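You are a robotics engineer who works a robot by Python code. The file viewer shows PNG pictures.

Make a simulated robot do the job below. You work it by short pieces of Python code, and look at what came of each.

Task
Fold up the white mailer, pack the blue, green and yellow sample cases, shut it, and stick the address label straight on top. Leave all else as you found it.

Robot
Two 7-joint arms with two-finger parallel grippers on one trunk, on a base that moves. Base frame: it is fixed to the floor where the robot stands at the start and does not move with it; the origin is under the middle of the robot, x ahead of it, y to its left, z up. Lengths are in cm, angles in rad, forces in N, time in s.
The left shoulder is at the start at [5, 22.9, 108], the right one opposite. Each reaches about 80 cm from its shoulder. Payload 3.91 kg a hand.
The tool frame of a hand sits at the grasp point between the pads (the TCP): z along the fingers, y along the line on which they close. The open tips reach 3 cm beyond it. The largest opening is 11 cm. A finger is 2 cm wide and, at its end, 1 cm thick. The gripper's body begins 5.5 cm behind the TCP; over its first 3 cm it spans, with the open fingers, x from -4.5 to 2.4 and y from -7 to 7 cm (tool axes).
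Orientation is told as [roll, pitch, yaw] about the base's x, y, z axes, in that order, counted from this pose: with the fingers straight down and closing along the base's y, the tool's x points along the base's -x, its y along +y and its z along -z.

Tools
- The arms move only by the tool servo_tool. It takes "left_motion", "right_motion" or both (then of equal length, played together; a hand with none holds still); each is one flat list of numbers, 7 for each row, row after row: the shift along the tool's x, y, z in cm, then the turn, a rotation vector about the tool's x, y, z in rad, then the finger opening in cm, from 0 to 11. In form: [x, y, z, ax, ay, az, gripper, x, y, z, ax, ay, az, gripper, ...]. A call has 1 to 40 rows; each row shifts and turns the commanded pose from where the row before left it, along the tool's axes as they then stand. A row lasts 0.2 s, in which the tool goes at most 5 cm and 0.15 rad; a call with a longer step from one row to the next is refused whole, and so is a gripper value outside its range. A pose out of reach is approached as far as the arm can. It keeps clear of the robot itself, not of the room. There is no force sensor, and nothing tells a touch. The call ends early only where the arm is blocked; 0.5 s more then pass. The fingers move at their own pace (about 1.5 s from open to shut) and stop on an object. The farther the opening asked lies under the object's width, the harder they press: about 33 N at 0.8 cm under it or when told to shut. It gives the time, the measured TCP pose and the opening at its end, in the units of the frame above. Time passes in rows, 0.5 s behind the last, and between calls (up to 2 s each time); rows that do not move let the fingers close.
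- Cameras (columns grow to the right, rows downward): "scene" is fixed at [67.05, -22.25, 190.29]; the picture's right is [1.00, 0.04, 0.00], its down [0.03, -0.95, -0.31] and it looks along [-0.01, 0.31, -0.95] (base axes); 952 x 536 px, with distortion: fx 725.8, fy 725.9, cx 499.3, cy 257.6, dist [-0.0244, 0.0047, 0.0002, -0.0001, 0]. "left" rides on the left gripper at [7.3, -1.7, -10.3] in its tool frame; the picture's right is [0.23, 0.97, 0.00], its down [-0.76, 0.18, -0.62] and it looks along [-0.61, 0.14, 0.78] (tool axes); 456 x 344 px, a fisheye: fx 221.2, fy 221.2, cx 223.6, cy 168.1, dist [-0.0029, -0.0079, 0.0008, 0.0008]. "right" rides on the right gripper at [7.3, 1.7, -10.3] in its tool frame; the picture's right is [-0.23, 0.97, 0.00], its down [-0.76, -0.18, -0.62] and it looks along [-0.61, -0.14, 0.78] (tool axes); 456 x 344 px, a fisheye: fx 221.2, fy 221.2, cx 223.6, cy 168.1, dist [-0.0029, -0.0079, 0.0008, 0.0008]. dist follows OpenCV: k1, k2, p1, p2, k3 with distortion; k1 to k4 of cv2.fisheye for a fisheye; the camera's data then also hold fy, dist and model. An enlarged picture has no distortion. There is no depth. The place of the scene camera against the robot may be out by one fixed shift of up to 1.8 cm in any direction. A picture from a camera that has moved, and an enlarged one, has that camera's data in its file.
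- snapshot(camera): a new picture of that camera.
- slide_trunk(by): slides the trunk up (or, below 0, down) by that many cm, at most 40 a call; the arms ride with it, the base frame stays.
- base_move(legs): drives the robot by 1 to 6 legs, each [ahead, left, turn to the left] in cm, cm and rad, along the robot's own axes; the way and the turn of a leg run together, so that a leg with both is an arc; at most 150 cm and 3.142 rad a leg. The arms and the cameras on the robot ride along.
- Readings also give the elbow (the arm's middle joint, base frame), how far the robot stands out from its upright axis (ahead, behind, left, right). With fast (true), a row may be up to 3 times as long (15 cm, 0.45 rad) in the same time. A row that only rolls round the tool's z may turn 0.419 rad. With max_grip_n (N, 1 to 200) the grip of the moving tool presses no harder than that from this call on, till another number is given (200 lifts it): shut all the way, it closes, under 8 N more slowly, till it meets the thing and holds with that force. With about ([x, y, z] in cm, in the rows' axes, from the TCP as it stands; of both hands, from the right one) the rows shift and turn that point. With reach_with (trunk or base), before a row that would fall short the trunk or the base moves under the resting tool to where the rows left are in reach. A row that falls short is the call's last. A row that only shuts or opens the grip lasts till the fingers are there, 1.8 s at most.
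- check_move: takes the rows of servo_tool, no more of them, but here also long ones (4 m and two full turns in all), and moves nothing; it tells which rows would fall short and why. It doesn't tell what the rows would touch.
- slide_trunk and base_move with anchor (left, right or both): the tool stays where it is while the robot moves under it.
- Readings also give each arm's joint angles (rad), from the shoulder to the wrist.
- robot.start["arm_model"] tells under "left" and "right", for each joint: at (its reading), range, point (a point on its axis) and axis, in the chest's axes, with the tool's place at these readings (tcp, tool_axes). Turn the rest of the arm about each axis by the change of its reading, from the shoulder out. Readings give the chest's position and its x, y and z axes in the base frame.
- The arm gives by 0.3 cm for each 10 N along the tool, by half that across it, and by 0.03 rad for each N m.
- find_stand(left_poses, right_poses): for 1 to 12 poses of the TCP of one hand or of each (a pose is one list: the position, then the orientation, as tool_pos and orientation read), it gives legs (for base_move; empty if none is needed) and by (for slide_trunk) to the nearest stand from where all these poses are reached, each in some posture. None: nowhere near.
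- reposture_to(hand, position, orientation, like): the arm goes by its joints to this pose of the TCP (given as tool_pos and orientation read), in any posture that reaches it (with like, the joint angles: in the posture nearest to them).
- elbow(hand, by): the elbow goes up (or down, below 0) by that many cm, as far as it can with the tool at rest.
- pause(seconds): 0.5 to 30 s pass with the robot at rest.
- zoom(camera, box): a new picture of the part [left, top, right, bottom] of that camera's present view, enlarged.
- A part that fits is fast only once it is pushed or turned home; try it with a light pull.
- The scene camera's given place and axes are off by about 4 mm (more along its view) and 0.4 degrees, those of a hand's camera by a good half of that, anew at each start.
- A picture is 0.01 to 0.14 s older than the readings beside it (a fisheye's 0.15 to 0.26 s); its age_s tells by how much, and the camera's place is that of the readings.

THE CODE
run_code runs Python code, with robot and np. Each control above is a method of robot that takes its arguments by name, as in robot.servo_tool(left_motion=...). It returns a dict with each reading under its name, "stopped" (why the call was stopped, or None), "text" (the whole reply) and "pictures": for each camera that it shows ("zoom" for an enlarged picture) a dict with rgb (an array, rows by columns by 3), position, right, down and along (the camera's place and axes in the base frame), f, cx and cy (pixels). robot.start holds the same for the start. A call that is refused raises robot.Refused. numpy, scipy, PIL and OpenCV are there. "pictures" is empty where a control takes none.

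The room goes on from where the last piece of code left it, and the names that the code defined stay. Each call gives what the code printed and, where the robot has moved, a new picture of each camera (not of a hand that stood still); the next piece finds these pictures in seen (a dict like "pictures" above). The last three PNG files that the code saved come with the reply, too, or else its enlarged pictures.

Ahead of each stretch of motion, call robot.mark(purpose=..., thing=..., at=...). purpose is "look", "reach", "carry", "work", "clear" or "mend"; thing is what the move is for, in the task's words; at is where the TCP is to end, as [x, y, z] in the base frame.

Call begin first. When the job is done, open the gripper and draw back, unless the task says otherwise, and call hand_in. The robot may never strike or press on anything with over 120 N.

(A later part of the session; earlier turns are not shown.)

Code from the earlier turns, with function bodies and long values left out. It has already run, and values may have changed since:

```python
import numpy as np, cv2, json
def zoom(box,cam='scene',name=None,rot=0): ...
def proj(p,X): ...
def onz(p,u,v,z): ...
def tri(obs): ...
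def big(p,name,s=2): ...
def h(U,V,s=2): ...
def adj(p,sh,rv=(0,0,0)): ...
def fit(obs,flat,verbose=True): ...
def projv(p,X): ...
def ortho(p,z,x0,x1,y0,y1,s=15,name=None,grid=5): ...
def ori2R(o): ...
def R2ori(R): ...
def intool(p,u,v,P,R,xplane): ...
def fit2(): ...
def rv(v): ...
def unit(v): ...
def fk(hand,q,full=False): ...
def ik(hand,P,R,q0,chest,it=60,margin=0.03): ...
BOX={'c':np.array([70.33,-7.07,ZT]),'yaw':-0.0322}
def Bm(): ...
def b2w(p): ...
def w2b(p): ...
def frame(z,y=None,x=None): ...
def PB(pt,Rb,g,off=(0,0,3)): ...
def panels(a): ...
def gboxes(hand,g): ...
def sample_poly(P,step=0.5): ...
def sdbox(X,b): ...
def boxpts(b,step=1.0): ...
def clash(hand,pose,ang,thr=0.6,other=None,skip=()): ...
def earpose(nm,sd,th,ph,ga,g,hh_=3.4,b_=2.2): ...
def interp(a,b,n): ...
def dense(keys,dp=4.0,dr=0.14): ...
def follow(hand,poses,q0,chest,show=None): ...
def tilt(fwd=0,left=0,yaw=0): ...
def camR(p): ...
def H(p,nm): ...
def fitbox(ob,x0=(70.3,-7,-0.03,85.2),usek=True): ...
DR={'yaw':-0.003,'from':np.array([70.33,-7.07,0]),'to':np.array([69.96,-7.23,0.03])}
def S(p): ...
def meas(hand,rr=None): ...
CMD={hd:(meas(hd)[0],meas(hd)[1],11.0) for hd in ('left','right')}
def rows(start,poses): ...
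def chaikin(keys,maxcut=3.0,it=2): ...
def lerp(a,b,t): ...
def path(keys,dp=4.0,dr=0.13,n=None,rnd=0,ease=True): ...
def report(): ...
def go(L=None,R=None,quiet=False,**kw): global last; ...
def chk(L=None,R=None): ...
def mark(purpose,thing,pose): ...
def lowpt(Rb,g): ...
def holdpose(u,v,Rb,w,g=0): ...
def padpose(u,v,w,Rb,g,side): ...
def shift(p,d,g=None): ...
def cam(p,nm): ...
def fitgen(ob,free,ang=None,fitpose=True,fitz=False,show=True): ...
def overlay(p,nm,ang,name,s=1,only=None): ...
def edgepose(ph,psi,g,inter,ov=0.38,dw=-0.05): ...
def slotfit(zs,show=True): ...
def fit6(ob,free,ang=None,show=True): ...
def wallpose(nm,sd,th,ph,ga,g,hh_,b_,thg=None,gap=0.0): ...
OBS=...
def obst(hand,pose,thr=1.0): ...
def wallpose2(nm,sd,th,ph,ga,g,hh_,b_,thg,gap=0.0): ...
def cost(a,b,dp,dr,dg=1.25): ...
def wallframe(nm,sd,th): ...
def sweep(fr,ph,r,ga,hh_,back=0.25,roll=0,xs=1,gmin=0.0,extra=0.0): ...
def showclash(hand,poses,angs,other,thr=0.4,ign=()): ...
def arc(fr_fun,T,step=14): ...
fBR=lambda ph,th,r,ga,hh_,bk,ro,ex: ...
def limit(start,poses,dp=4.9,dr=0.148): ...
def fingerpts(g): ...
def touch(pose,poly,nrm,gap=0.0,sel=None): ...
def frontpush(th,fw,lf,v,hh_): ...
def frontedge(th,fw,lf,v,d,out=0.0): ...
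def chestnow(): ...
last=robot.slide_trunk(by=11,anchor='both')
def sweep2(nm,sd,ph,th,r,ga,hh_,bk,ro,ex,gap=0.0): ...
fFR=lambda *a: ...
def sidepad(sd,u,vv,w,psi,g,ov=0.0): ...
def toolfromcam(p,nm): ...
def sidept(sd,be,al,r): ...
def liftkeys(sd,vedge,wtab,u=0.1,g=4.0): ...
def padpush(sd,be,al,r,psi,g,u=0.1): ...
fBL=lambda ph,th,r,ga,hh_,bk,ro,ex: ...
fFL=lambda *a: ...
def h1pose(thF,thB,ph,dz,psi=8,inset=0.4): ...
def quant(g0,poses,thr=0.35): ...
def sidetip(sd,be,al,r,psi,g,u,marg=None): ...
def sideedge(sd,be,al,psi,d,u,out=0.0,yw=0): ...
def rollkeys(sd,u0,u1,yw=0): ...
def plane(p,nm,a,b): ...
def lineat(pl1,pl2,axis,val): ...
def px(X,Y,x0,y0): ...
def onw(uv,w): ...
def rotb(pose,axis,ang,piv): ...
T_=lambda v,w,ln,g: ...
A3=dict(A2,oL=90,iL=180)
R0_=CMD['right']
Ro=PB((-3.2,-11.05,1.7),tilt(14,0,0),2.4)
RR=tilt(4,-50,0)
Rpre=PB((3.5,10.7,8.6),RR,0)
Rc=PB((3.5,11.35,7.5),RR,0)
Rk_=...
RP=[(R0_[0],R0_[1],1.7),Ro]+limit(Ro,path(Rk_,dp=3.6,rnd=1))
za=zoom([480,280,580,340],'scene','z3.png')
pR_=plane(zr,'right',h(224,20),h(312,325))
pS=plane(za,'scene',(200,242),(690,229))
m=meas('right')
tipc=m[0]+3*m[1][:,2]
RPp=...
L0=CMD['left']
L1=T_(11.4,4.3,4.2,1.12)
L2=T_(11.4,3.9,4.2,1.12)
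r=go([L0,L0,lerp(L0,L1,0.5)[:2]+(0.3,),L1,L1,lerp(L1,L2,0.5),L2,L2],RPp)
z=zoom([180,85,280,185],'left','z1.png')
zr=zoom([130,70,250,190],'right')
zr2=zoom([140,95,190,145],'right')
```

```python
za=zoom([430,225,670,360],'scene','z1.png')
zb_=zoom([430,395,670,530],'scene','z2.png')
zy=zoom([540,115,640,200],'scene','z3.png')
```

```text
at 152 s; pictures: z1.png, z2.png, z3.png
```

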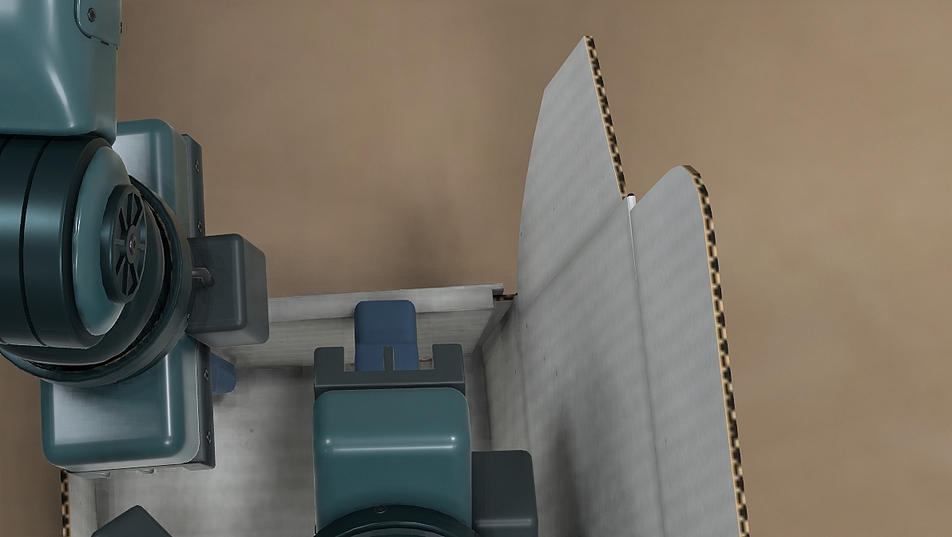

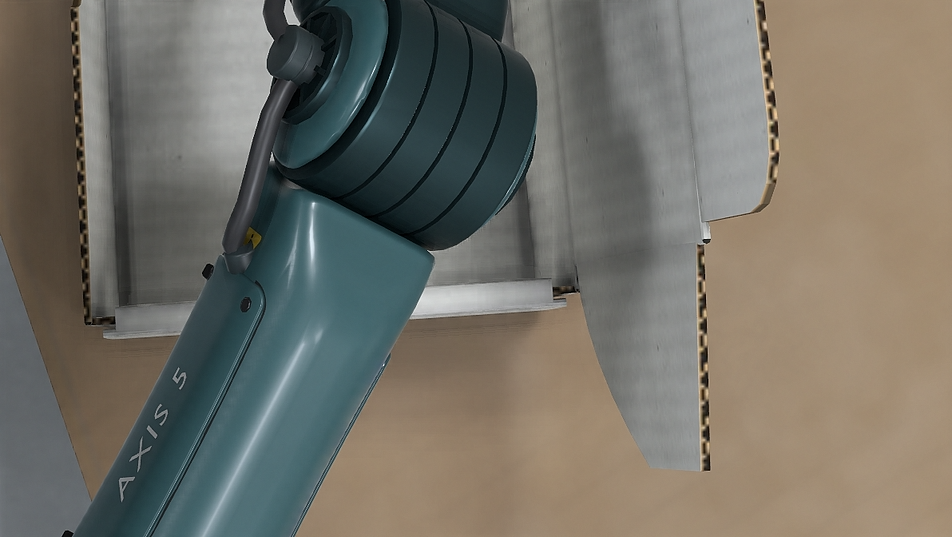

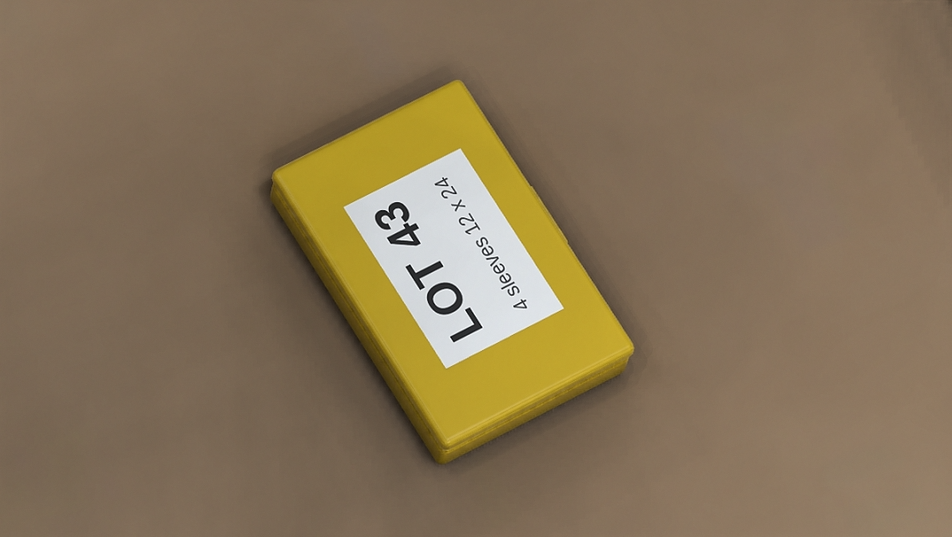

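```python
ob=[('scene',zb_,(87,322),('F',1+2)),('scene',zb_,(103,336),('oR',3)),('scene',zb_,(566,304),('oR',2)),('scene',zb_,(578,290),('B',3)),('scene',zb_,(706,470),('fR',7)),('scene',zb_,(701,245),('fR',8)),
    ('scene',za,(503,286),('oL',2)),('scene',za,(517,297),('B',2)),('scene',za,(588,37),('fL',7)),('scene',za,(625,196),('fL',8))]
c_,yw_,a_=fitgen(ob,['F','B','lid'],A3); BOX['c']=c_; BOX['yaw']=yw_; A3.update(a_); ST=dict(A3)
Yc=np.array([onz(S(zy),*p,86.6) for p in [(270,177),(459,78),(637,349),(444,450)]]); print(Yc,Yc.mean(0))
ya=(Yc[0]+Yc[1]-Yc[2]-Yc[3])/2; print(np.linalg.norm(ya),np.arctan2(ya[1],ya[0]),np.linalg.norm(Yc[0]-Yc[1]))
def PW(pt,yaw,g,fwd=0,off=(0,0,3)):
    """world pose: tip at pt, hand yaw (rad), leaning back (toward its camera) by fwd deg"""
    R=rv([0,0,yaw])@tilt(fwd,0,0); return (np.array(pt,float)-R@np.array(off,float),R,g)
yc=Yc.mean(0); yyaw=np.arctan2(ya[1],ya[0])-np.pi/2
Ly=PW((yc[0],yc[1],89.5),yyaw,10.8); Rb_=PW((87.3,-34.4,89.5),1.22-np.pi/2,10.8)
L0=CMD['left']; R0_=CMD['right']; report()
```

```text
c [68.86 -9.11 85.1 ] yaw 0.0964 {'F': 85.1, 'B': 85.4, 'lid': -4.4} res [0.12 0.09 0.09 0.07 0.09 0.05 0.02 0.12 0.05 0.15]
[[75.62 29.68 86.6 ]
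 [80.35 32.59 86.6 ]
 [84.69 25.28 86.6 ]
 [79.92 22.42 86.6 ]] [80.14 27.49 86.6 ]
8.46381398757181 2.105885014884673 5.556901804512965
left tip(box) [-3.08 11.32  1.39] err(box) [0.05 0.13 0.39] rot err [ 2. -4. -3.] g 1.33 q [ 1.45  0.58 -1.84  2.13 -2.08  1.45 -1.43]
right tip(box) [ 3.14 10.55  7.02] err(box) [-0.05 -0.31  1.22] rot err [20.  0. -0.] g 0.0 q [ 0.99  0.36 -1.22  1.61 -1.64  0.92 -2.24]
t 151.5 stopped None chest [26.43, -9.03, 118.88]
at 152 s; pictures: none, as the robot has not moved
```

```python
Lo=PB((-3.1,11.2,1.5),tilt(14,-2,0),2.8)
Lk=[Lo,PB((-3.4,11.2,5.5),tilt(13,0,0),2.8),PB((-3.2,11.4,10),tilt(11,3,1),2.8),PB((1,24,12),tilt(5,3,12),8),(Ly[0]+[0,0,4],Ly[1],10.8),Ly]
LP=[lerp(L0,Lo,0.6),Lo,Lo,Lo]+limit(Lo,path(Lk,dp=4.0,rnd=1))
Ru=PB((3.1,10.6,7.6),tilt(4,-50,-1),0)
Rk_=[Ru,PB((2.5,7.5,10.2),tilt(4,-47,-2),0),PB((0.5,-8,13),tilt(2,-22,-8),4),PB((3,-21,13),tilt(0,-5,-18),9),(Rb_[0]+[0,0,4],Rb_[1],10.8),Rb_]
RP=[R0_,lerp(R0_,Ru,0.4),Ru]+limit(Ru,path(Rk_,dp=4.2,rnd=1))
n=max(len(LP),len(RP)); print(len(LP),len(RP))
LP=LP+[LP[-1]]*(n-len(LP)); RP=RP+[RP[-1]]*(n-len(RP))
for l_,r_ in zip(LP[1:],RP[1:]): print(w2b(l_[0]+3*l_[1][:,2]),clash('left',l_,A3,thr=0.6,other=r_),obst('left',l_,1.0),w2b(r_[0]+3*r_[1][:,2]),clash('right',r_,A3,thr=1.0),obst('right',r_,1.0))
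chk(LP,RP)
```

```text
17 17
[-3.1 11.2  1.5] [('body', 'right:cam', 1.77)] [] [ 3.15 10.73  6.49] [('tip+', 'eBL', 0.04), ('tip-', 'eBL', 0.45), ('tip+', 'oL', 0.11), ('tip-', 'oL', 0.7), ('tip+', 'sL', -0.27), ('tip-', 'sL', 0.67), ('tip+', 'iL', -0.3), ('tip-', 'iL', 0.16)] []
[-3.1 11.2  1.5] [] [] [ 3.1 10.6  7.6] [('tip+', 'eBL', 0.85), ('tip-', 'eBL', 0.85), ('tip+', 'oL', 0.8), ('tip-', 'oL', 0.88), ('tip+', 'sL', 0.37), ('tip-', 'sL', 0.37), ('tip+', 'iL', 0.37), ('tip-', 'iL', 0.37)] []
[-3.1 11.2  1.5] [] [] [2.74 8.71 9.16] [] []
[-3.27 11.2   3.79] [] [] [ 2.16  4.83 10.65] [] []
[-3.31 11.29  7.61] [] [] [ 1.62  0.57 11.4 ] [] []
[-2.64 13.08 10.23] [] [] [ 1.06 -3.72 12.18] [] []
[-1.67 16.   10.72] [] [] [ 0.67 -7.98 12.89] [] []
[-0.7  18.91 11.19] [] [] [  1.16 -11.35  12.98] [] []
[ 0.27 21.82 11.65] [] [] [  1.78 -14.55  12.97] [] []
[ 2.05 24.79 11.7 ] [] [] [  2.39 -17.75  12.98] [] []
[ 4.91 27.23 10.98] [] [] [  3.59 -21.02  12.77] [] []
[ 7.8  29.61 10.22] [] [] [  7.1  -22.88  11.54] [('tip+', 'fR', 0.77), ('root+', 'fR', 0.44), ('hold+', 'fR', 0.92)] []
[10.68 32.    9.46] [] [] [ 10.7  -24.54  10.26] [] []
[13.55 34.36  8.63] [] [] [ 14.29 -26.19   8.95] [] []
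[14.75 35.35  6.13] [] [] [ 15.92 -26.94   6.26] [] []
[14.75 35.35  4.4 ] [] [] [ 15.92 -26.94   4.4 ] [] []
left 17 every row is in reach
right 17 every row is in reach
at 152 s; pictures: scene
```

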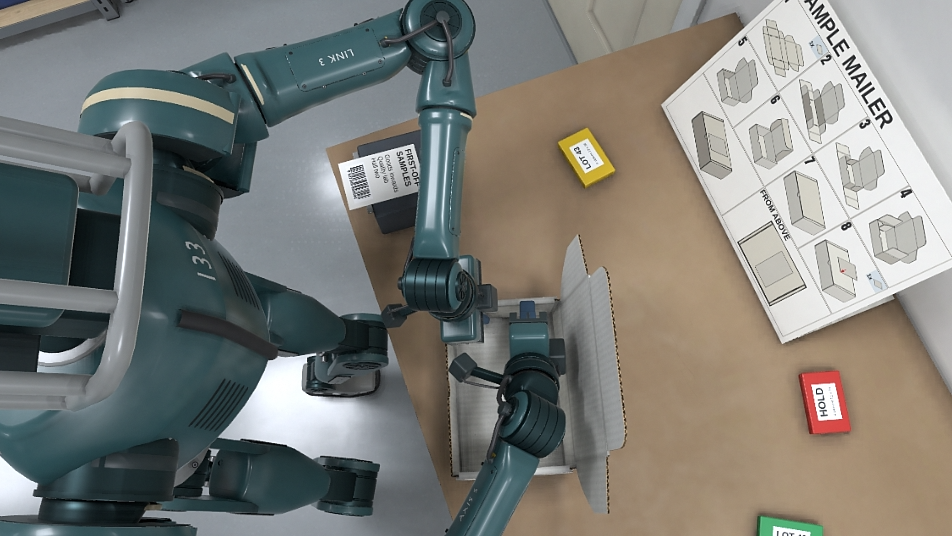

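```python
Rk_=[Ru,PB((2.5,7.5,10.2),tilt(4,-47,-2),0),PB((0.0,-8,13),tilt(2,-22,-8),4),PB((2.5,-25,13),tilt(0,-5,-18),9),(Rb_[0]+[0,0,4],Rb_[1],10.8),Rb_]
RP=[R0_,lerp(R0_,Ru,0.4),Ru]+limit(Ru,path(Rk_,dp=4.4,rnd=1))
print(len(RP),[clash('right',r_,A3,thr=1.5) for r_ in RP[4:]])
mark('reach','blue sample case (right hand) and yellow sample case (left hand)',Rb_)
r=go(LP,RP)
zr=zoom([90,20,370,230],'right'); big(zr,'z1.png',2)
zl=zoom([90,20,370,230],'left'); big(zl,'z2.png',2)
za=zoom([420,270,660,500],'scene','z3.png')
```

```text
17 [[], [], [], [], [], [], [], [], [], [], [], [], []]
left tip(box) [15.01 35.3   4.68] err(box) [ 0.26 -0.06  0.28] rot err [3. 2. 2.] g 10.6 q [ 1.47  0.91 -1.65  1.29 -1.59  1.41 -2.21]
right tip(box) [ 15.69 -27.15   4.59] err(box) [-0.22 -0.21  0.19] rot err [-1.  1. -4.] g 10.57 q [ 1.34  0.5  -1.36  0.94 -1.79  1.54 -2.37]
t 155.5 stopped None chest [26.57, -9.06, 119.24]
at 156 s; pictures: scene, right, left, z1.png, z2.png, z3.png
```

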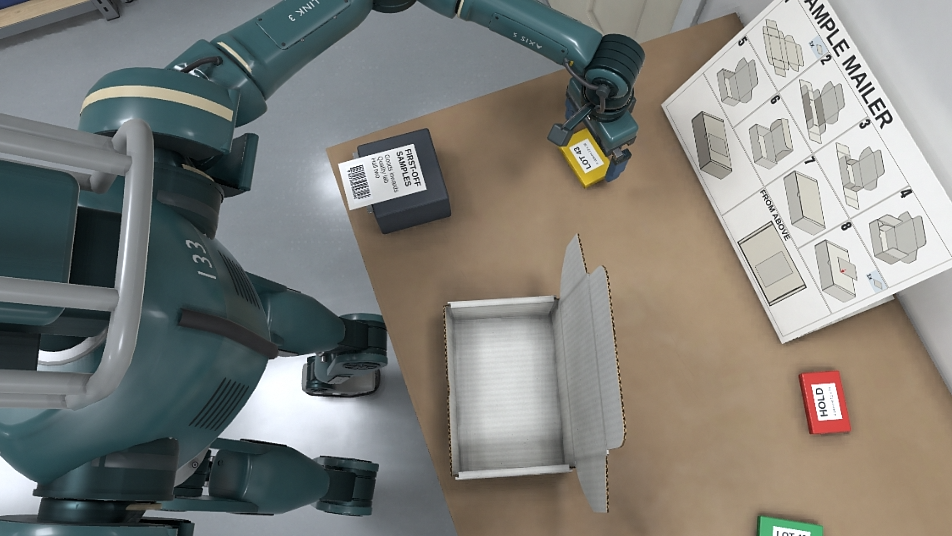

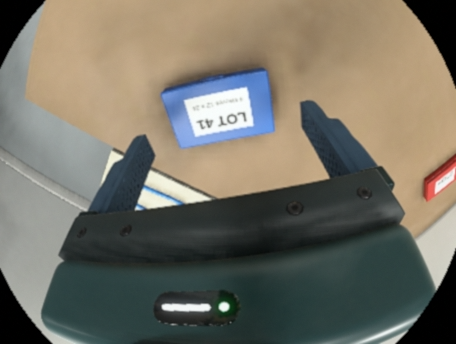

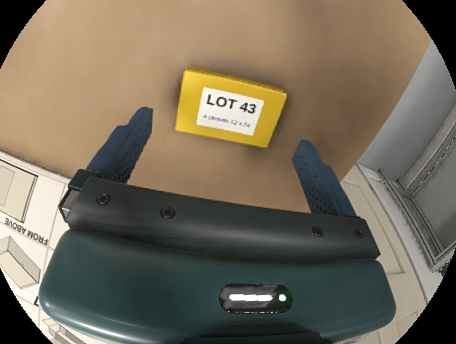

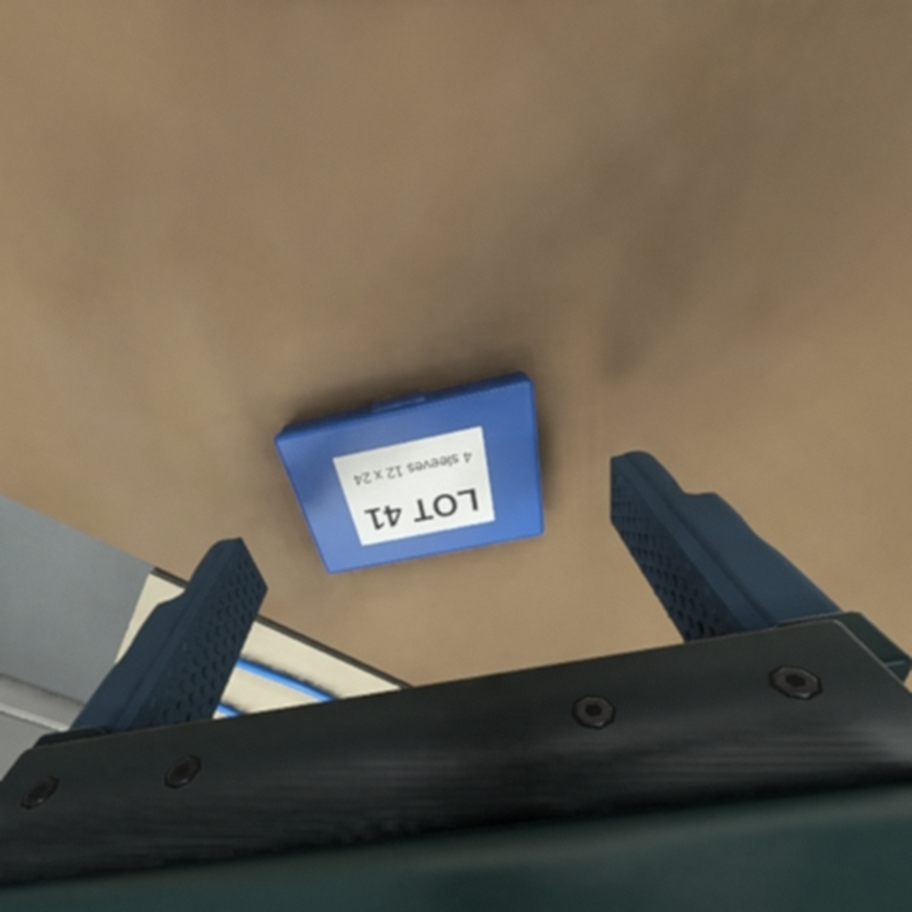

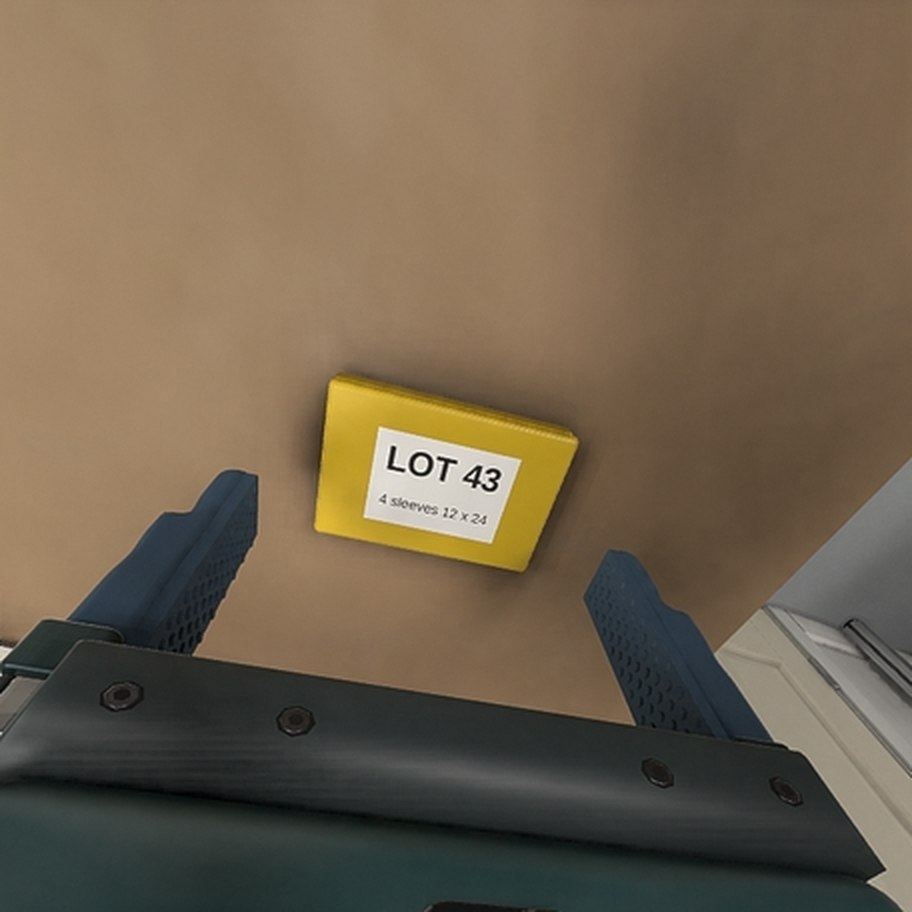

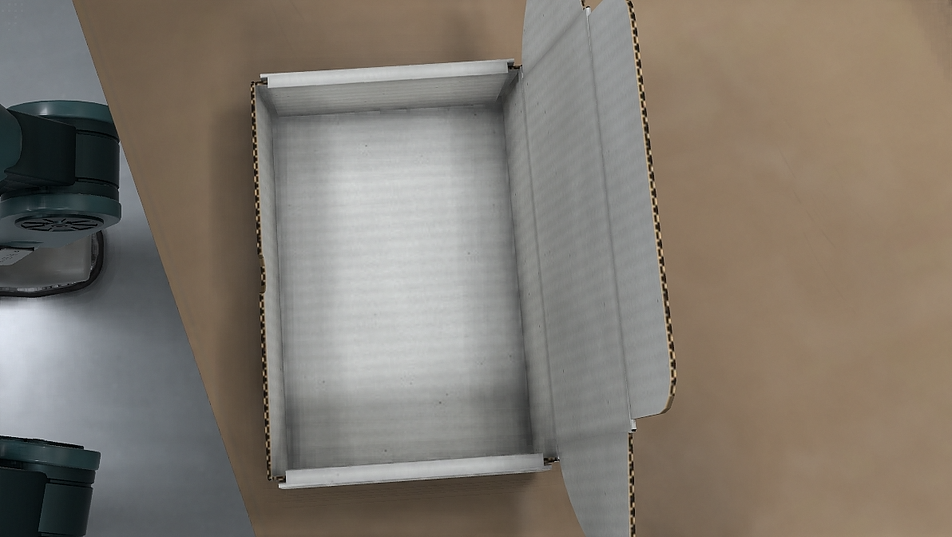

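```python
def casefit(p,nm,pts,zt=86.6):
    C=np.array([onz(cam(p,nm),*h(*q),zt) for q in pts]); ax=(C[1]+C[2]-C[0]-C[3])/2
    print(C.mean(0),'len %.2f wid %.2f yaw %.3f'%(np.linalg.norm(ax),np.linalg.norm((C[2]+C[3]-C[0]-C[1])/2),np.arctan2(ax[1],ax[0])))
    return C.mean(0),np.arctan2(ax[1],ax[0])
bc,byw=casefit(zr,'right',[(274,439),(534,379),(544,533),(327,574)])
yc2,yyw=casefit(zl,'left',[(328,379),(580,443),(526,573),(314,530)])
ob=[('scene',za,(269,479),('F',3)),('scene',za,(253,83),('F',2)),('scene',za,(279,486),('oR',3)),('scene',za,(552,468),('oR',2)),('scene',za,(559,461),('B',3)),('scene',za,(633,433),('fR',8)),
    ('scene',za,(261,75),('oL',3)),('scene',za,(514,60),('oL',2)),('scene',za,(521,67),('B',2))]
c_,yw_,a_=fitgen(ob,['F','B','lid'],A3); BOX['c']=c_; BOX['yaw']=yw_; A3.update(a_); ST=dict(A3)
Rg=PW((bc[0]+0.15,bc[1]+0.15,85.25),byw-np.pi/2,10.6); Lg=PW((yc2[0]-0.15,yc2[1],85.2),yyw-np.pi/2,10.6)
Rpl=PB((0.6,-6.2,0.45),tilt(0,0,-90),0)
Rup=(Rg[0]+[-0.5,0,4],Rg[1],7.0)
Rk_=[(Rg[0],Rg[1],7.0),Rup,PB((6,-26.5,11),tilt(0,0,-42),7.0),PB((-0.3,-18,12),tilt(0,0,-75),7.0),PB((0,-6.6,11.5),tilt(0,0,-90),7.0),PB((0.6,-6.2,4),tilt(0,0,-90),7.0),Rpl[:2]+(7.0,)]
RP=limit(Rk_[0],path(Rk_,dp=4.0,rnd=1))
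for r_ in RP: print(w2b(r_[0]+3*r_[1][:,2]),clash('right',r_[:2]+(8.4,),A3,thr=1.3))
qs=follow('right',[Rg]+RP,last['right_joint angles'],chestnow()); print(qs[:,7].max(),qs[-1])
```

```text
[ 87.08 -34.98  86.6 ] len 8.42 wid 5.36 yaw 1.202
[80.11 27.61 86.6 ] len 8.44 wid 5.35 yaw 2.098
c [68.84 -9.01 85.1 ] yaw 0.0946 {'F': 85.1, 'B': 85.9, 'lid': -5.4} res [0.08 0.05 0.06 0.08 0.04 0.03 0.11 0.09 0.08]
[ 15.57 -27.41   2.47] []
[ 13.43 -27.21   5.57] []
[ 10.3  -26.91   7.86] []
[  7.16 -26.54  10.12] []
[  4.99 -25.09  11.14] []
[  3.58 -23.23  11.38] []
[  2.2  -21.37  11.6 ] []
[  0.82 -19.48  11.82] []
[ -0.18 -16.8   11.93] []
[ -0.17 -12.91  11.78] []
[-0.06 -9.02 11.61] []
[ 0.17 -6.49  9.38] []
[ 0.47 -6.28  5.51] []
[ 0.6 -6.2  2.2] []
[ 0.6  -6.2   0.45] [('tip+', 'base', 0.25), ('tip-', 'base', 0.25), ('body', 'lid', 1.02), ('tip+', 'table', 0.55), ('tip-', 'table', 0.55)]
6.017694190245032e-05 [ 1.46  0.4  -1.8   1.68 -1.71  1.31 -0.36  0.  ]
at 156 s; pictures: none, as the robot has not moved
```

```python
Lp=path([CMD['left'],Lg],dp=2.0); Rp=path([CMD['right'],Rg],dp=2.0)
Lp+= [Lg[:2]+(7.8,)]*3; Rp+=[Rg[:2]+(7.8,)]*3
Lp=[(p[0],p[1],10.6 if p[2]>9 else p[2]) for p in Lp]; Rp=[(p[0],p[1],10.6 if p[2]>9 else p[2]) for p in Rp]
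mark('reach','blue sample case (right hand) and yellow sample case (left hand)',Rg)
r=go(Lp,Rp)
if 7.9<last['left_width']<8.7 and 7.9<last['right_width']<8.7:
    g_=7.8
    Rpl=PB((0.6,-6.25,0.25),tilt(0,0,-90),g_)
    Rk_=[(Rg[0],Rg[1],g_),(Rg[0]+[-0.5,0,4],Rg[1],g_),PB((6,-26.5,11),tilt(0,0,-42),g_),PB((-0.3,-18,12),tilt(0,0,-75),g_),PB((0,-6.6,11.5),tilt(0,0,-90),g_),PB((0.6,-6.25,4),tilt(0,0,-90),g_),Rpl]
    RP=limit(Rk_[0],path(Rk_,dp=4.0,rnd=1)); RP=RP[:-1]+[lerp(RP[-2],RP[-1],0.65),RP[-1]]
    Lw=PB((7,29,12.5),tilt(0,0,45),g_)
    LP=limit(Lg,path([(Lg[0],Lg[1],g_),(Lg[0]+[-0.5,0,5],Lg[1],g_),Lw],dp=2.5,rnd=1))
    mark('carry','blue sample case',Rpl)
    r=go(LP,RP)
zr=zoom([90,20,370,230],'right'); big(zr,'z1.png',2)
```

```text
left tip(box) [14.65 35.76  0.15] err(box) [0.13 0.35 0.05] rot err [2. 4. 3.] g 8.44 q [ 1.38  0.89 -1.66  1.25 -1.61  1.31 -2.24]
right tip(box) [ 15.77 -27.63   0.27] err(box) [-0.09 -0.19  0.12] rot err [ 1.  3. -2.] g 8.43 q [ 1.28  0.47 -1.37  0.87 -1.81  1.46 -2.39]
t 157.8 stopped None chest [26.57, -9.06, 119.24]
left tip(box) [ 7.23 29.14 12.65] err(box) [0.21 0.13 0.15] rot err [ 5. -4.  4.] g 8.44 q [ 1.62  1.03 -1.62  1.76 -1.55  1.57 -1.52]
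right tip(box) [ 0.62 -6.42  0.6 ] err(box) [ 0.02 -0.18  0.35] rot err [2. 0. 1.] g 8.43 q [ 1.19  0.43 -1.46  1.69 -1.92  1.56 -0.43]
t 161.3 stopped None chest [26.56, -9.02, 119.01]
at 161 s; pictures: scene, right, left, z1.png
```

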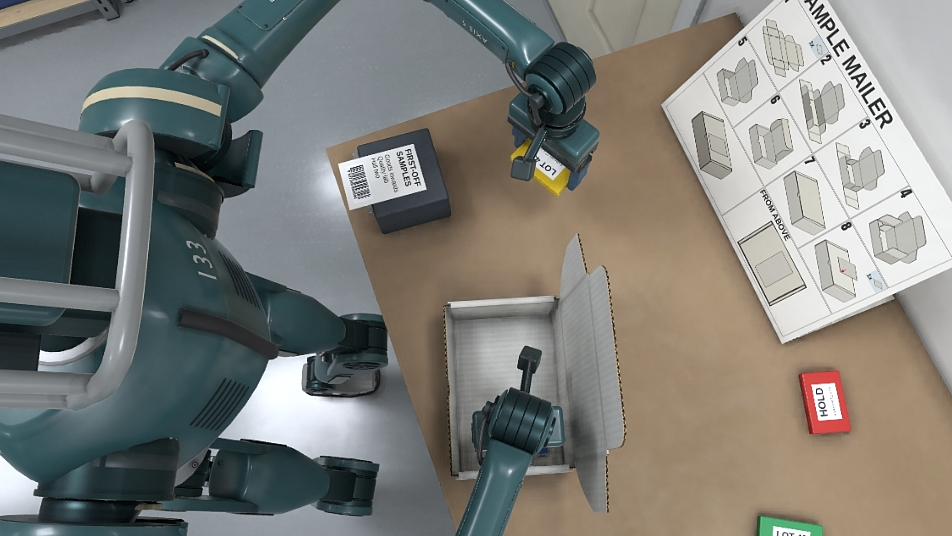

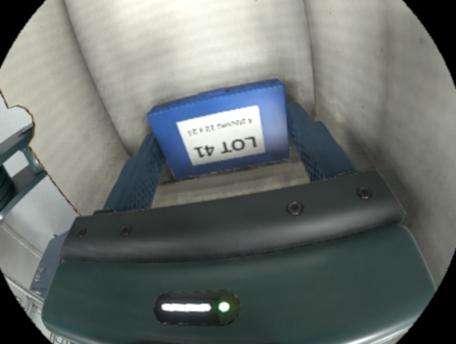

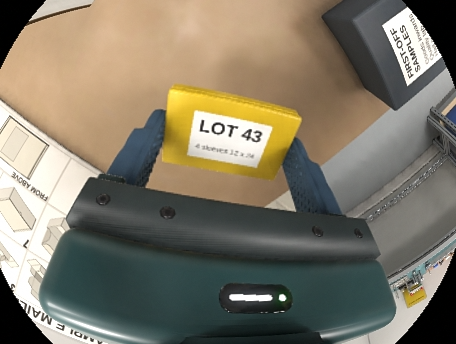

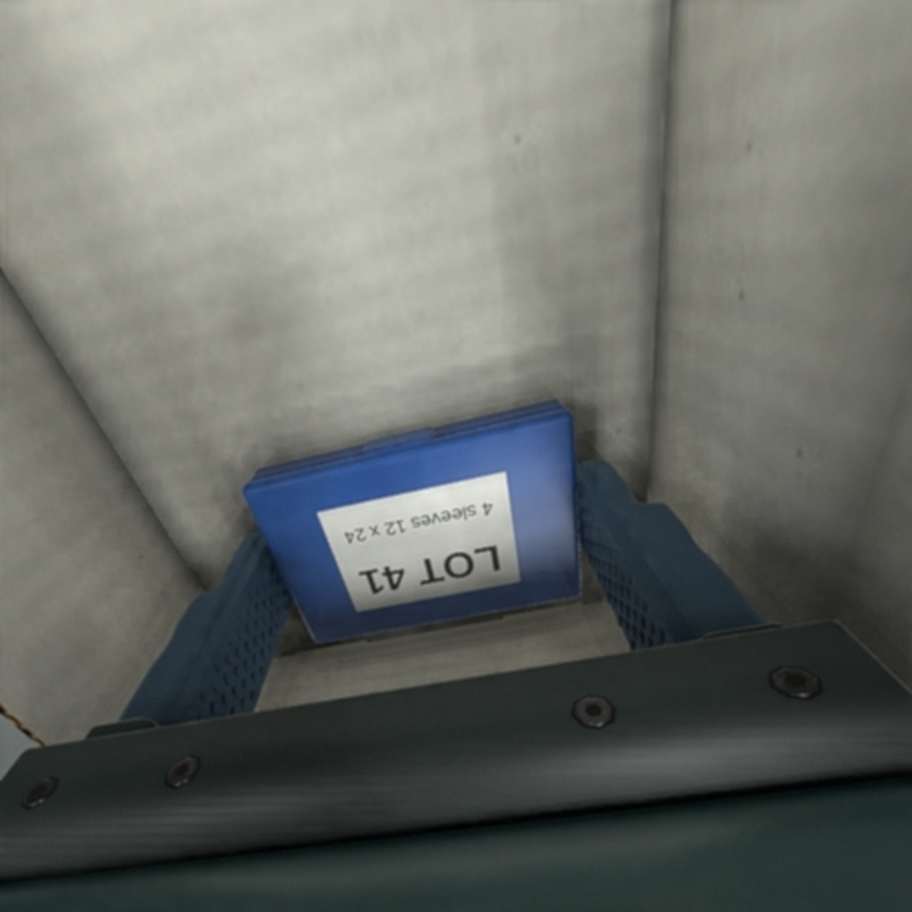

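```python
zg=zoom([730,480,860,536],'scene','z1.png')
print(robot.start['arm_model']['right'])
```

```text
{'at': [1.74411, 0.673, -1.16256, 1.88094, -1.25873, 2.00992, -1.83504], 'range': [[-1.15192, 2.96706], [-0.40143, 2.56563], [-2.56563, 2.56563], [0.03491, 2.51327], [-2.86234, 2.86234], [-2.00713, 2.00713], [-3.00197, 3.00197]], 'point': [[5.0, -16.46, 0.0], [5.0, -22.9, 0.0], [12.16, -28.7, 1.25], [29.87, -40.79, 5.16], [33.91, -33.15, 9.8], [38.73, -15.33, 18.47], [38.73, -15.33, 12.97]], 'axis': [[0.0, -1.0, 0.0], [0.1724, 0.0, -0.985], [0.7702, -0.6234, 0.1348], [-0.4021, -0.3105, 0.8614], [0.2364, 0.8737, 0.4252], [-0.9653, 0.2612, 0.0], [0.0, 0.0, -1.0]], 'slides': [False, False, False, False, False, False, False], 'tcp': [38.73, -15.33, -0.53], 'tool_axes': [[-1.0, 0.0, 0.0], [0.0, 1.0, 0.0], [0.0, 0.0, -1.0]]}
at 161 s; pictures: z1.png
```

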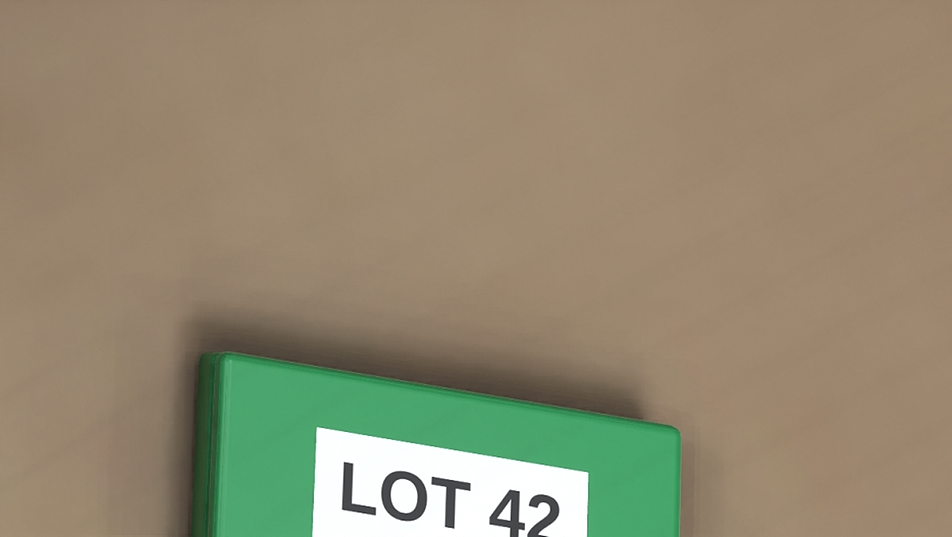

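```python
ga_,gb_=onz(S(zg),221,351,86.6),onz(S(zg),681,427,86.6); gax=unit(gb_-ga_); gyw=np.arctan2(gax[1],gax[0]); gc=(ga_+gb_)/2+2.68*np.array([gax[1],-gax[0],0]); print(gc,gyw,np.linalg.norm(gb_-ga_))
def armclear(hand,q,chest,ang,rad=5.0):
    p,r,ax,pt=fk(hand,q,True); Rc=rv([0,0,chest[1]]); pt=pt@Rc.T+chest[0]
    seg=np.vstack([pt[3]+(pt[5]-pt[3])*np.linspace(0,1,20)[:,None],pt[1]+(pt[3]-pt[1])*np.linspace(0,1,10)[:,None]])
    X=np.vstack([sample_poly(v)@Bm().T+BOX['c'] for v in panels(ang).values()])
    return np.linalg.norm(seg[:,None]-X[None],axis=2).min()-rad,pt[3]
for st in [(26.4,-9.2,0.4),(29.5,-17,0.3),(31,-17,0.35),(33,-16,0.4),(33,-20,0.35)]:
  for ln in (20,28,35):
    ch=(np.array([st[0],st[1],119.0]),st[2]); Pg=PW((gc[0],gc[1],85.7),gyw,7.5,ln)
    q,e,pt=ik('right',Pg[0],Pg[1],[1.34,0.5,-1.36,0.94,-1.79,1.54,-2.37],ch)
    print(st,ln,'err %.3f'%e,q.round(2),'edge dist %.1f'%((39-st[0])*0.92+(28.1-st[1])*0.393),armclear('right',q,ch,A3))
```

```text
[107.11 -27.99  86.6 ] -0.12620080232482545 8.467147842514454
(26.4, -9.2, 0.4) 20 err 0.000 [ 1.32  0.48 -1.35  0.23 -1.83  1.04 -2.84] edge dist 26.3 (np.float64(2.588453473920201), array([ 70.27, -29.18, 112.39]))
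(26.4, -9.2, 0.4) 28 err 0.000 [ 1.26  0.7  -1.42  0.7  -1.98  0.95 -2.5 ] edge dist 26.3 (np.float64(3.7115357947925514), array([ 69.09, -36.14, 111.68]))
(26.4, -9.2, 0.4) 35 err 0.000 [ 1.23  0.79 -1.46  0.89 -2.14  0.86 -2.29] edge dist 26.3 (np.float64(3.3503682754169652), array([ 68.25, -38.64, 111.46]))
(29.5, -17, 0.3) 20 err 0.000 [ 1.33  0.28 -1.41  0.33 -1.91  1.08 -2.61] edge dist 26.5 (np.float64(4.804263082347404), array([ 71.27, -35.07, 112.21]))
(29.5, -17, 0.3) 28 err 0.000 [ 1.3   0.46 -1.49  0.72 -2.06  1.01 -2.31] edge dist 26.5 (np.float64(5.65945307418067), array([ 71.02, -40.65, 111.52]))
(29.5, -17, 0.3) 35 err 0.000 [ 1.29  0.53 -1.54  0.89 -2.22  0.94 -2.11] edge dist 26.5 (np.float64(5.018359055945503), array([ 70.62, -42.91, 111.23]))
(31, -17, 0.35) 20 err 0.000 [ 1.3   0.53 -1.44  0.74 -1.96  1.13 -2.39] edge dist 25.1 (np.float64(7.560857498894121), array([ 73.53, -40.85, 111.92]))
(31, -17, 0.35) 28 err 0.000 [ 1.28  0.63 -1.49  0.96 -2.11  1.05 -2.18] edge dist 25.1 (np.float64(7.068967994328039), array([ 72.94, -43.68, 111.66]))
(31, -17, 0.35) 35 err 0.000 [ 1.27  0.68 -1.54  1.09 -2.28  0.99 -2.  ] edge dist 25.1 (np.float64(5.977420516787795), array([ 72.47, -45.24, 111.44]))
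(33, -16, 0.4) 20 err 0.000 [ 1.27  0.74 -1.45  1.02 -1.99  1.16 -2.26] edge dist 22.9 (np.float64(9.222030406100892), array([ 75.49, -44.  , 112.08]))
(33, -16, 0.4) 28 err 0.000 [ 1.25  0.8  -1.48  1.18 -2.16  1.08 -2.08] edge dist 22.9 (np.float64(8.11487384027455), array([ 74.79, -45.93, 111.93]))
(33, -16, 0.4) 35 err 0.000 [ 1.23  0.84 -1.52  1.29 -2.33  1.03 -1.91] edge dist 22.9 (np.float64(6.757356319061206), array([ 74.27, -47.06, 111.71]))
(33, -20, 0.35) 20 err 0.000 [ 1.3   0.54 -1.47  0.87 -2.    1.16 -2.26] edge dist 24.4 (np.float64(9.206898270086178), array([ 75.49, -44.06, 111.87]))
(33, -20, 0.35) 28 err 0.000 [ 1.29  0.61 -1.52  1.05 -2.16  1.09 -2.07] edge dist 24.4 (np.float64(8.238650593592176), array([ 75.03, -46.29, 111.67]))
(33, -20, 0.35) 35 err 0.000 [ 1.27  0.65 -1.56  1.17 -2.32  1.05 -1.9 ] edge dist 24.4 (np.float64(6.904592845162389), array([ 74.68, -47.54, 111.46]))
at 161 s; pictures: none, as the robot has not moved
```

```python
Rpl=CMD['right']; Rd=shift(Rpl,(0,0,-0.12)); Ro=shift(Rpl,(0,0,0.1),9.5)
Wp=PB((3,-26,13),tilt(6,0,-45),7.8)
Rk_=[Ro,PB((0.5,-6.3,5),tilt(0,0,-90),9.5),PB((0,-6.5,11),tilt(0,0,-88),9.3),PB((-0.5,-18,12.5),tilt(2,0,-66),8.2),Wp]
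RP=[Rd[:2]+(7.8,),Rd[:2]+(9.5,),Ro]+limit(Ro,path(Rk_,dp=4.2,rnd=1))
print([clash('right',r_,A3,thr=0.9,skip=('base',)) for r_ in RP[3:]])
mark('clear','blue sample case',Wp)
r=go(None,RP)
def resync(r):
    global last
    last=r
    for hd in ('left','right'):
        m=meas(hd); CMD[hd]=(m[0],m[1],CMD[hd][2])
    print('base',last['robot x, y, heading'],'stopped',last['stopped'],'t',last['time'])
robot.mark(purpose='reach',thing='green sample case',at=[107.1,-28.0,88.5])
r=robot.base_move(legs=[[5.85,-6.9,0.357]],anchor='right'); resync(r); report()
```

```text
[[], [], [], [], [], [], [], [], [], []]
left tip(box) [ 7.25 29.16 12.63] err(box) [0.24 0.15 0.13] rot err [ 5. -4.  4.] g 8.44 q [ 1.62  1.03 -1.62  1.76 -1.55  1.57 -1.52]
right tip(box) [  3.09 -26.14  13.22] err(box) [ 0.09 -0.13  0.22] rot err [-4. -0. -4.] g 7.84 q [ 1.37  0.94 -1.28  1.81 -1.73  1.66 -1.61]
t 164.7 stopped None chest [26.58, -9.01, 119.0]
base [33.61, -14.56, 0.338] stopped None t 168.0
left tip(box) [ 2.16 38.   12.54] err(box) [0. 0. 0.] rot err [0. 0. 0.] g 8.44 q [ 1.62  1.03 -1.62  1.76 -1.55  1.57 -1.52]
right tip(box) [  2.61 -26.64  13.29] err(box) [0. 0. 0.] rot err [0. 0. 0.] g 7.84 q [ 1.26  1.53 -1.2   2.4  -1.63  1.57 -1.24]
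t 168.0 stopped None chest [33.41, -14.59, 119.07]
at 168 s; pictures: scene, right, left
```

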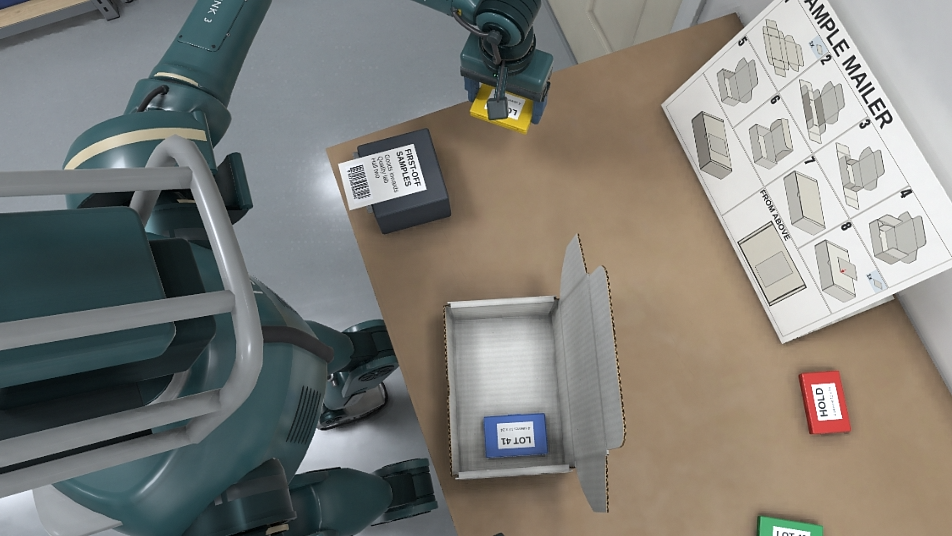

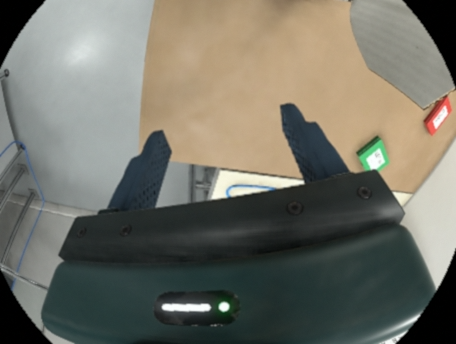

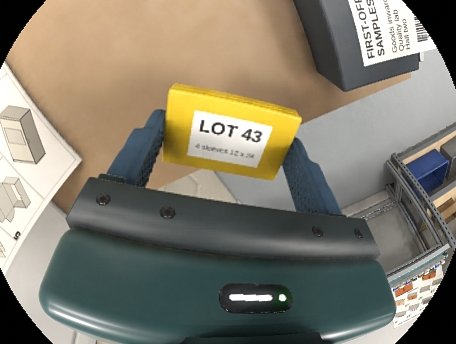

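```python
Gp=PW((gc[0]-0.8,gc[1],89.3),gyw,7.8,15)
Rk_=[CMD['right'],PB((14,-28.5,12.5),tilt(9,0,-30),7.8),(Gp[0]+[-4,-1,4],Gp[1],7.8),Gp]
RP=limit(CMD['right'],path(Rk_,dp=4.3,rnd=2))
qs=follow('right',RP,last['right_joint angles'],chestnow()); print(qs[:,7].max(),qs[-1],[round(armclear('right',q[:7],chestnow(),A3)[0],1) for q in qs])
print([clash('right',r_,A3,thr=2.0) for r_ in RP]); chk(None,RP)
mark('reach','green sample case',Gp)
r=go(None,RP)
zr=zoom([90,20,370,230],'right'); big(zr,'z1.png',2)
```

```text
5.101351995491349e-05 [ 1.4   0.67 -1.54  0.95 -1.82  1.24 -2.35  0.  ] [np.float64(15.8), np.float64(14.9), np.float64(14.4), np.float64(13.6), np.float64(13.0), np.float64(12.8), np.float64(12.8), np.float64(12.4), np.float64(11.5), np.float64(10.8)]
[[], [], [], [], [], [], [], [], [], []]
right 10 every row is in reach
left tip(box) [ 2.13 38.   12.55] err(box) [-0.03  0.    0.01] rot err [0. 0. 0.] g 8.44 q [ 1.62  1.03 -1.62  1.76 -1.55  1.57 -1.52]
right tip(box) [ 35.69 -22.43   4.22] err(box) [0.17 0.01 0.02] rot err [-2. -2. -3.] g 7.84 q [ 1.31  0.65 -1.32  0.93 -1.97  1.32 -2.38]
t 171.0 stopped None chest [33.57, -14.39, 118.89]
at 171 s; pictures: scene, right, z1.png
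```

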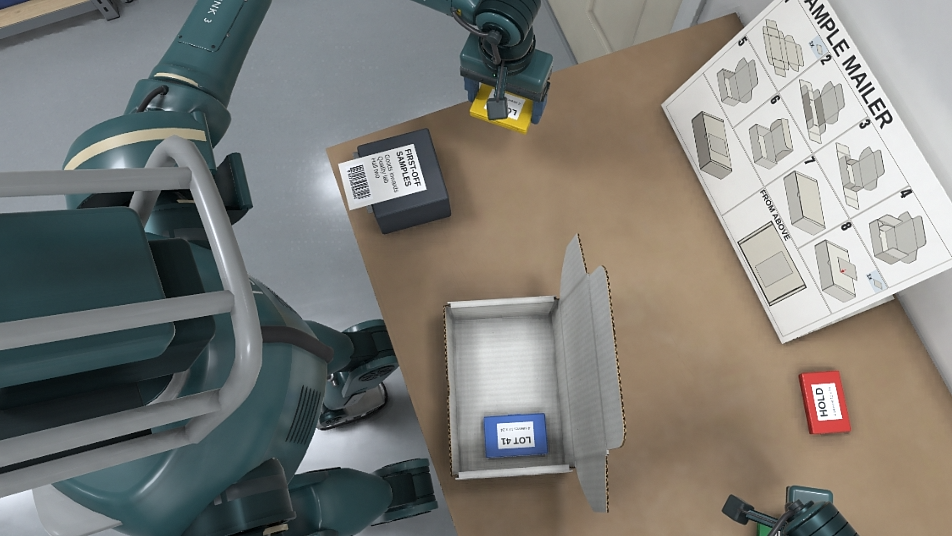

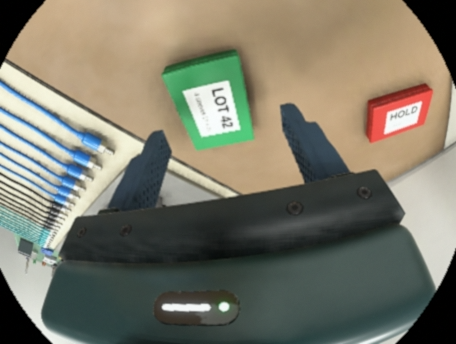

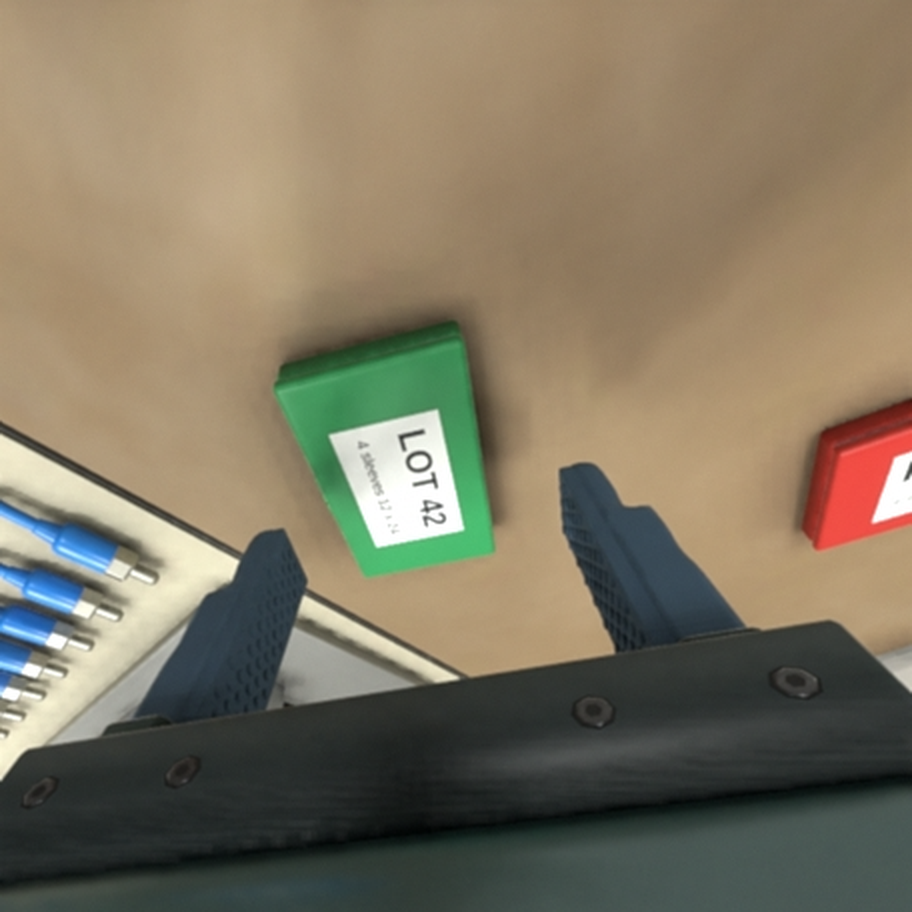

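```python
gc2,gyw2=casefit(zr,'right',[(275,384),(366,577),(495,552),(463,337)])
print('scene says',gc,gyw)
zy=zoom([450,50,570,145],'scene','z2.png')
zl=zoom([130,50,330,200],'left'); big(zl,'z1.png',2)
```

```text
[106.89 -28.79  86.6 ] len 8.43 wid 5.36 yaw -0.140
scene says [107.11 -27.99  86.6 ] -0.12620080232482545
at 171 s; pictures: z2.png, z1.png
```

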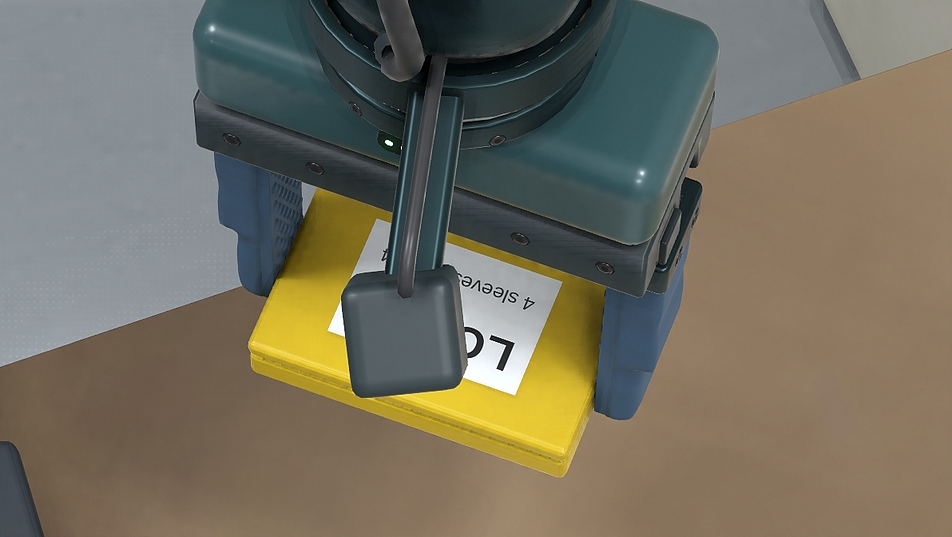

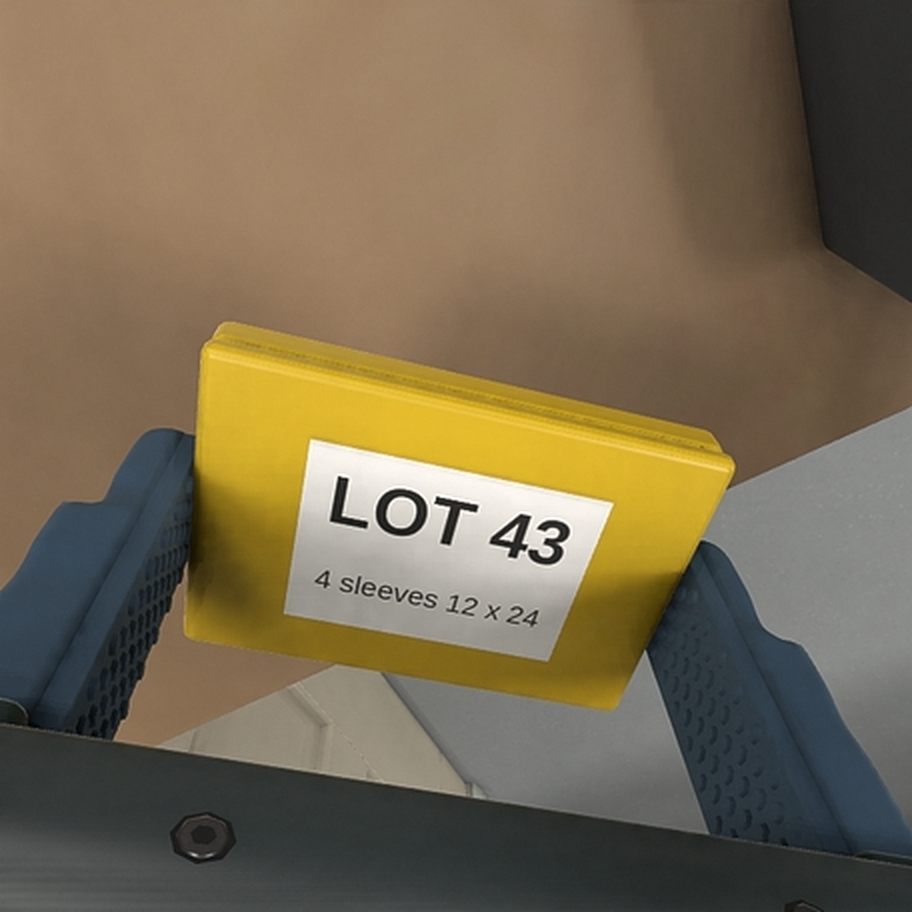

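```python
m=meas('left'); zt=(m[0]+3*m[1][:,2])[2]+1.35
a=np.array([onz(cam(zl,'left'),*h(*q),zt) for q in [(310,438),(615,503),(284,613),(548,662)]])
b=np.array([onz(S(zy),*q,zt) for q in [(517,394),(328,331),(562,281),(377,219)]])
print(a-b); ycen=a.mean(0); print('yellow centre in tool',m[1].T@(ycen-m[0]))
def redrift(old,new):
    """old: points by the present scene calibration; new: same points in the robot's present frame"""
    old=np.array(old)[:,:2]; new=np.array(new)[:,:2]; co,cn=old.mean(0),new.mean(0); A_,B_=old-co,new-cn
    th=np.arctan2((A_[:,0]*B_[:,1]-A_[:,1]*B_[:,0]).sum(),(A_*B_).sum()); Rz=rv([0,0,th]); co=np.r_[co,0]; cn=np.r_[cn,0]
    T=lambda p: Rz@(np.array(p,float)-co)+cn
    DR['to']=T(DR['to']); DR['yaw']+=th; c0=BOX['c'].copy(); BOX['c']=T(BOX['c']); BOX['yaw']+=th
    for k,(c,yw,hf) in list(OBS.items()): OBS[k]=(T(c),yw+th,hf)
    print('turn %.4f'%th,'box moves by',BOX['c']-c0,'res',(new-np.array([T(np.r_[p,0])[:2] for p in old])).round(2).tolist()); return T
T1=redrift([b.mean(0),gc],[a.mean(0),gc2])
for k in ('blue','yellow'): OBS.pop(k,None)
OBS.pop('green',None)
```

```text
[[ 0.02 -0.48  0.  ]
 [ 0.16 -0.42  0.  ]
 [ 0.08 -0.56  0.  ]
 [ 0.19 -0.49  0.  ]]
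yellow centre in tool [ 0.32 -0.08  1.65]
turn -0.0065 box moves by [-0.12 -0.53  0.  ] res [[-0.02, 0.03], [0.02, -0.03]]
at 171 s; pictures: none, as the robot has not moved
```

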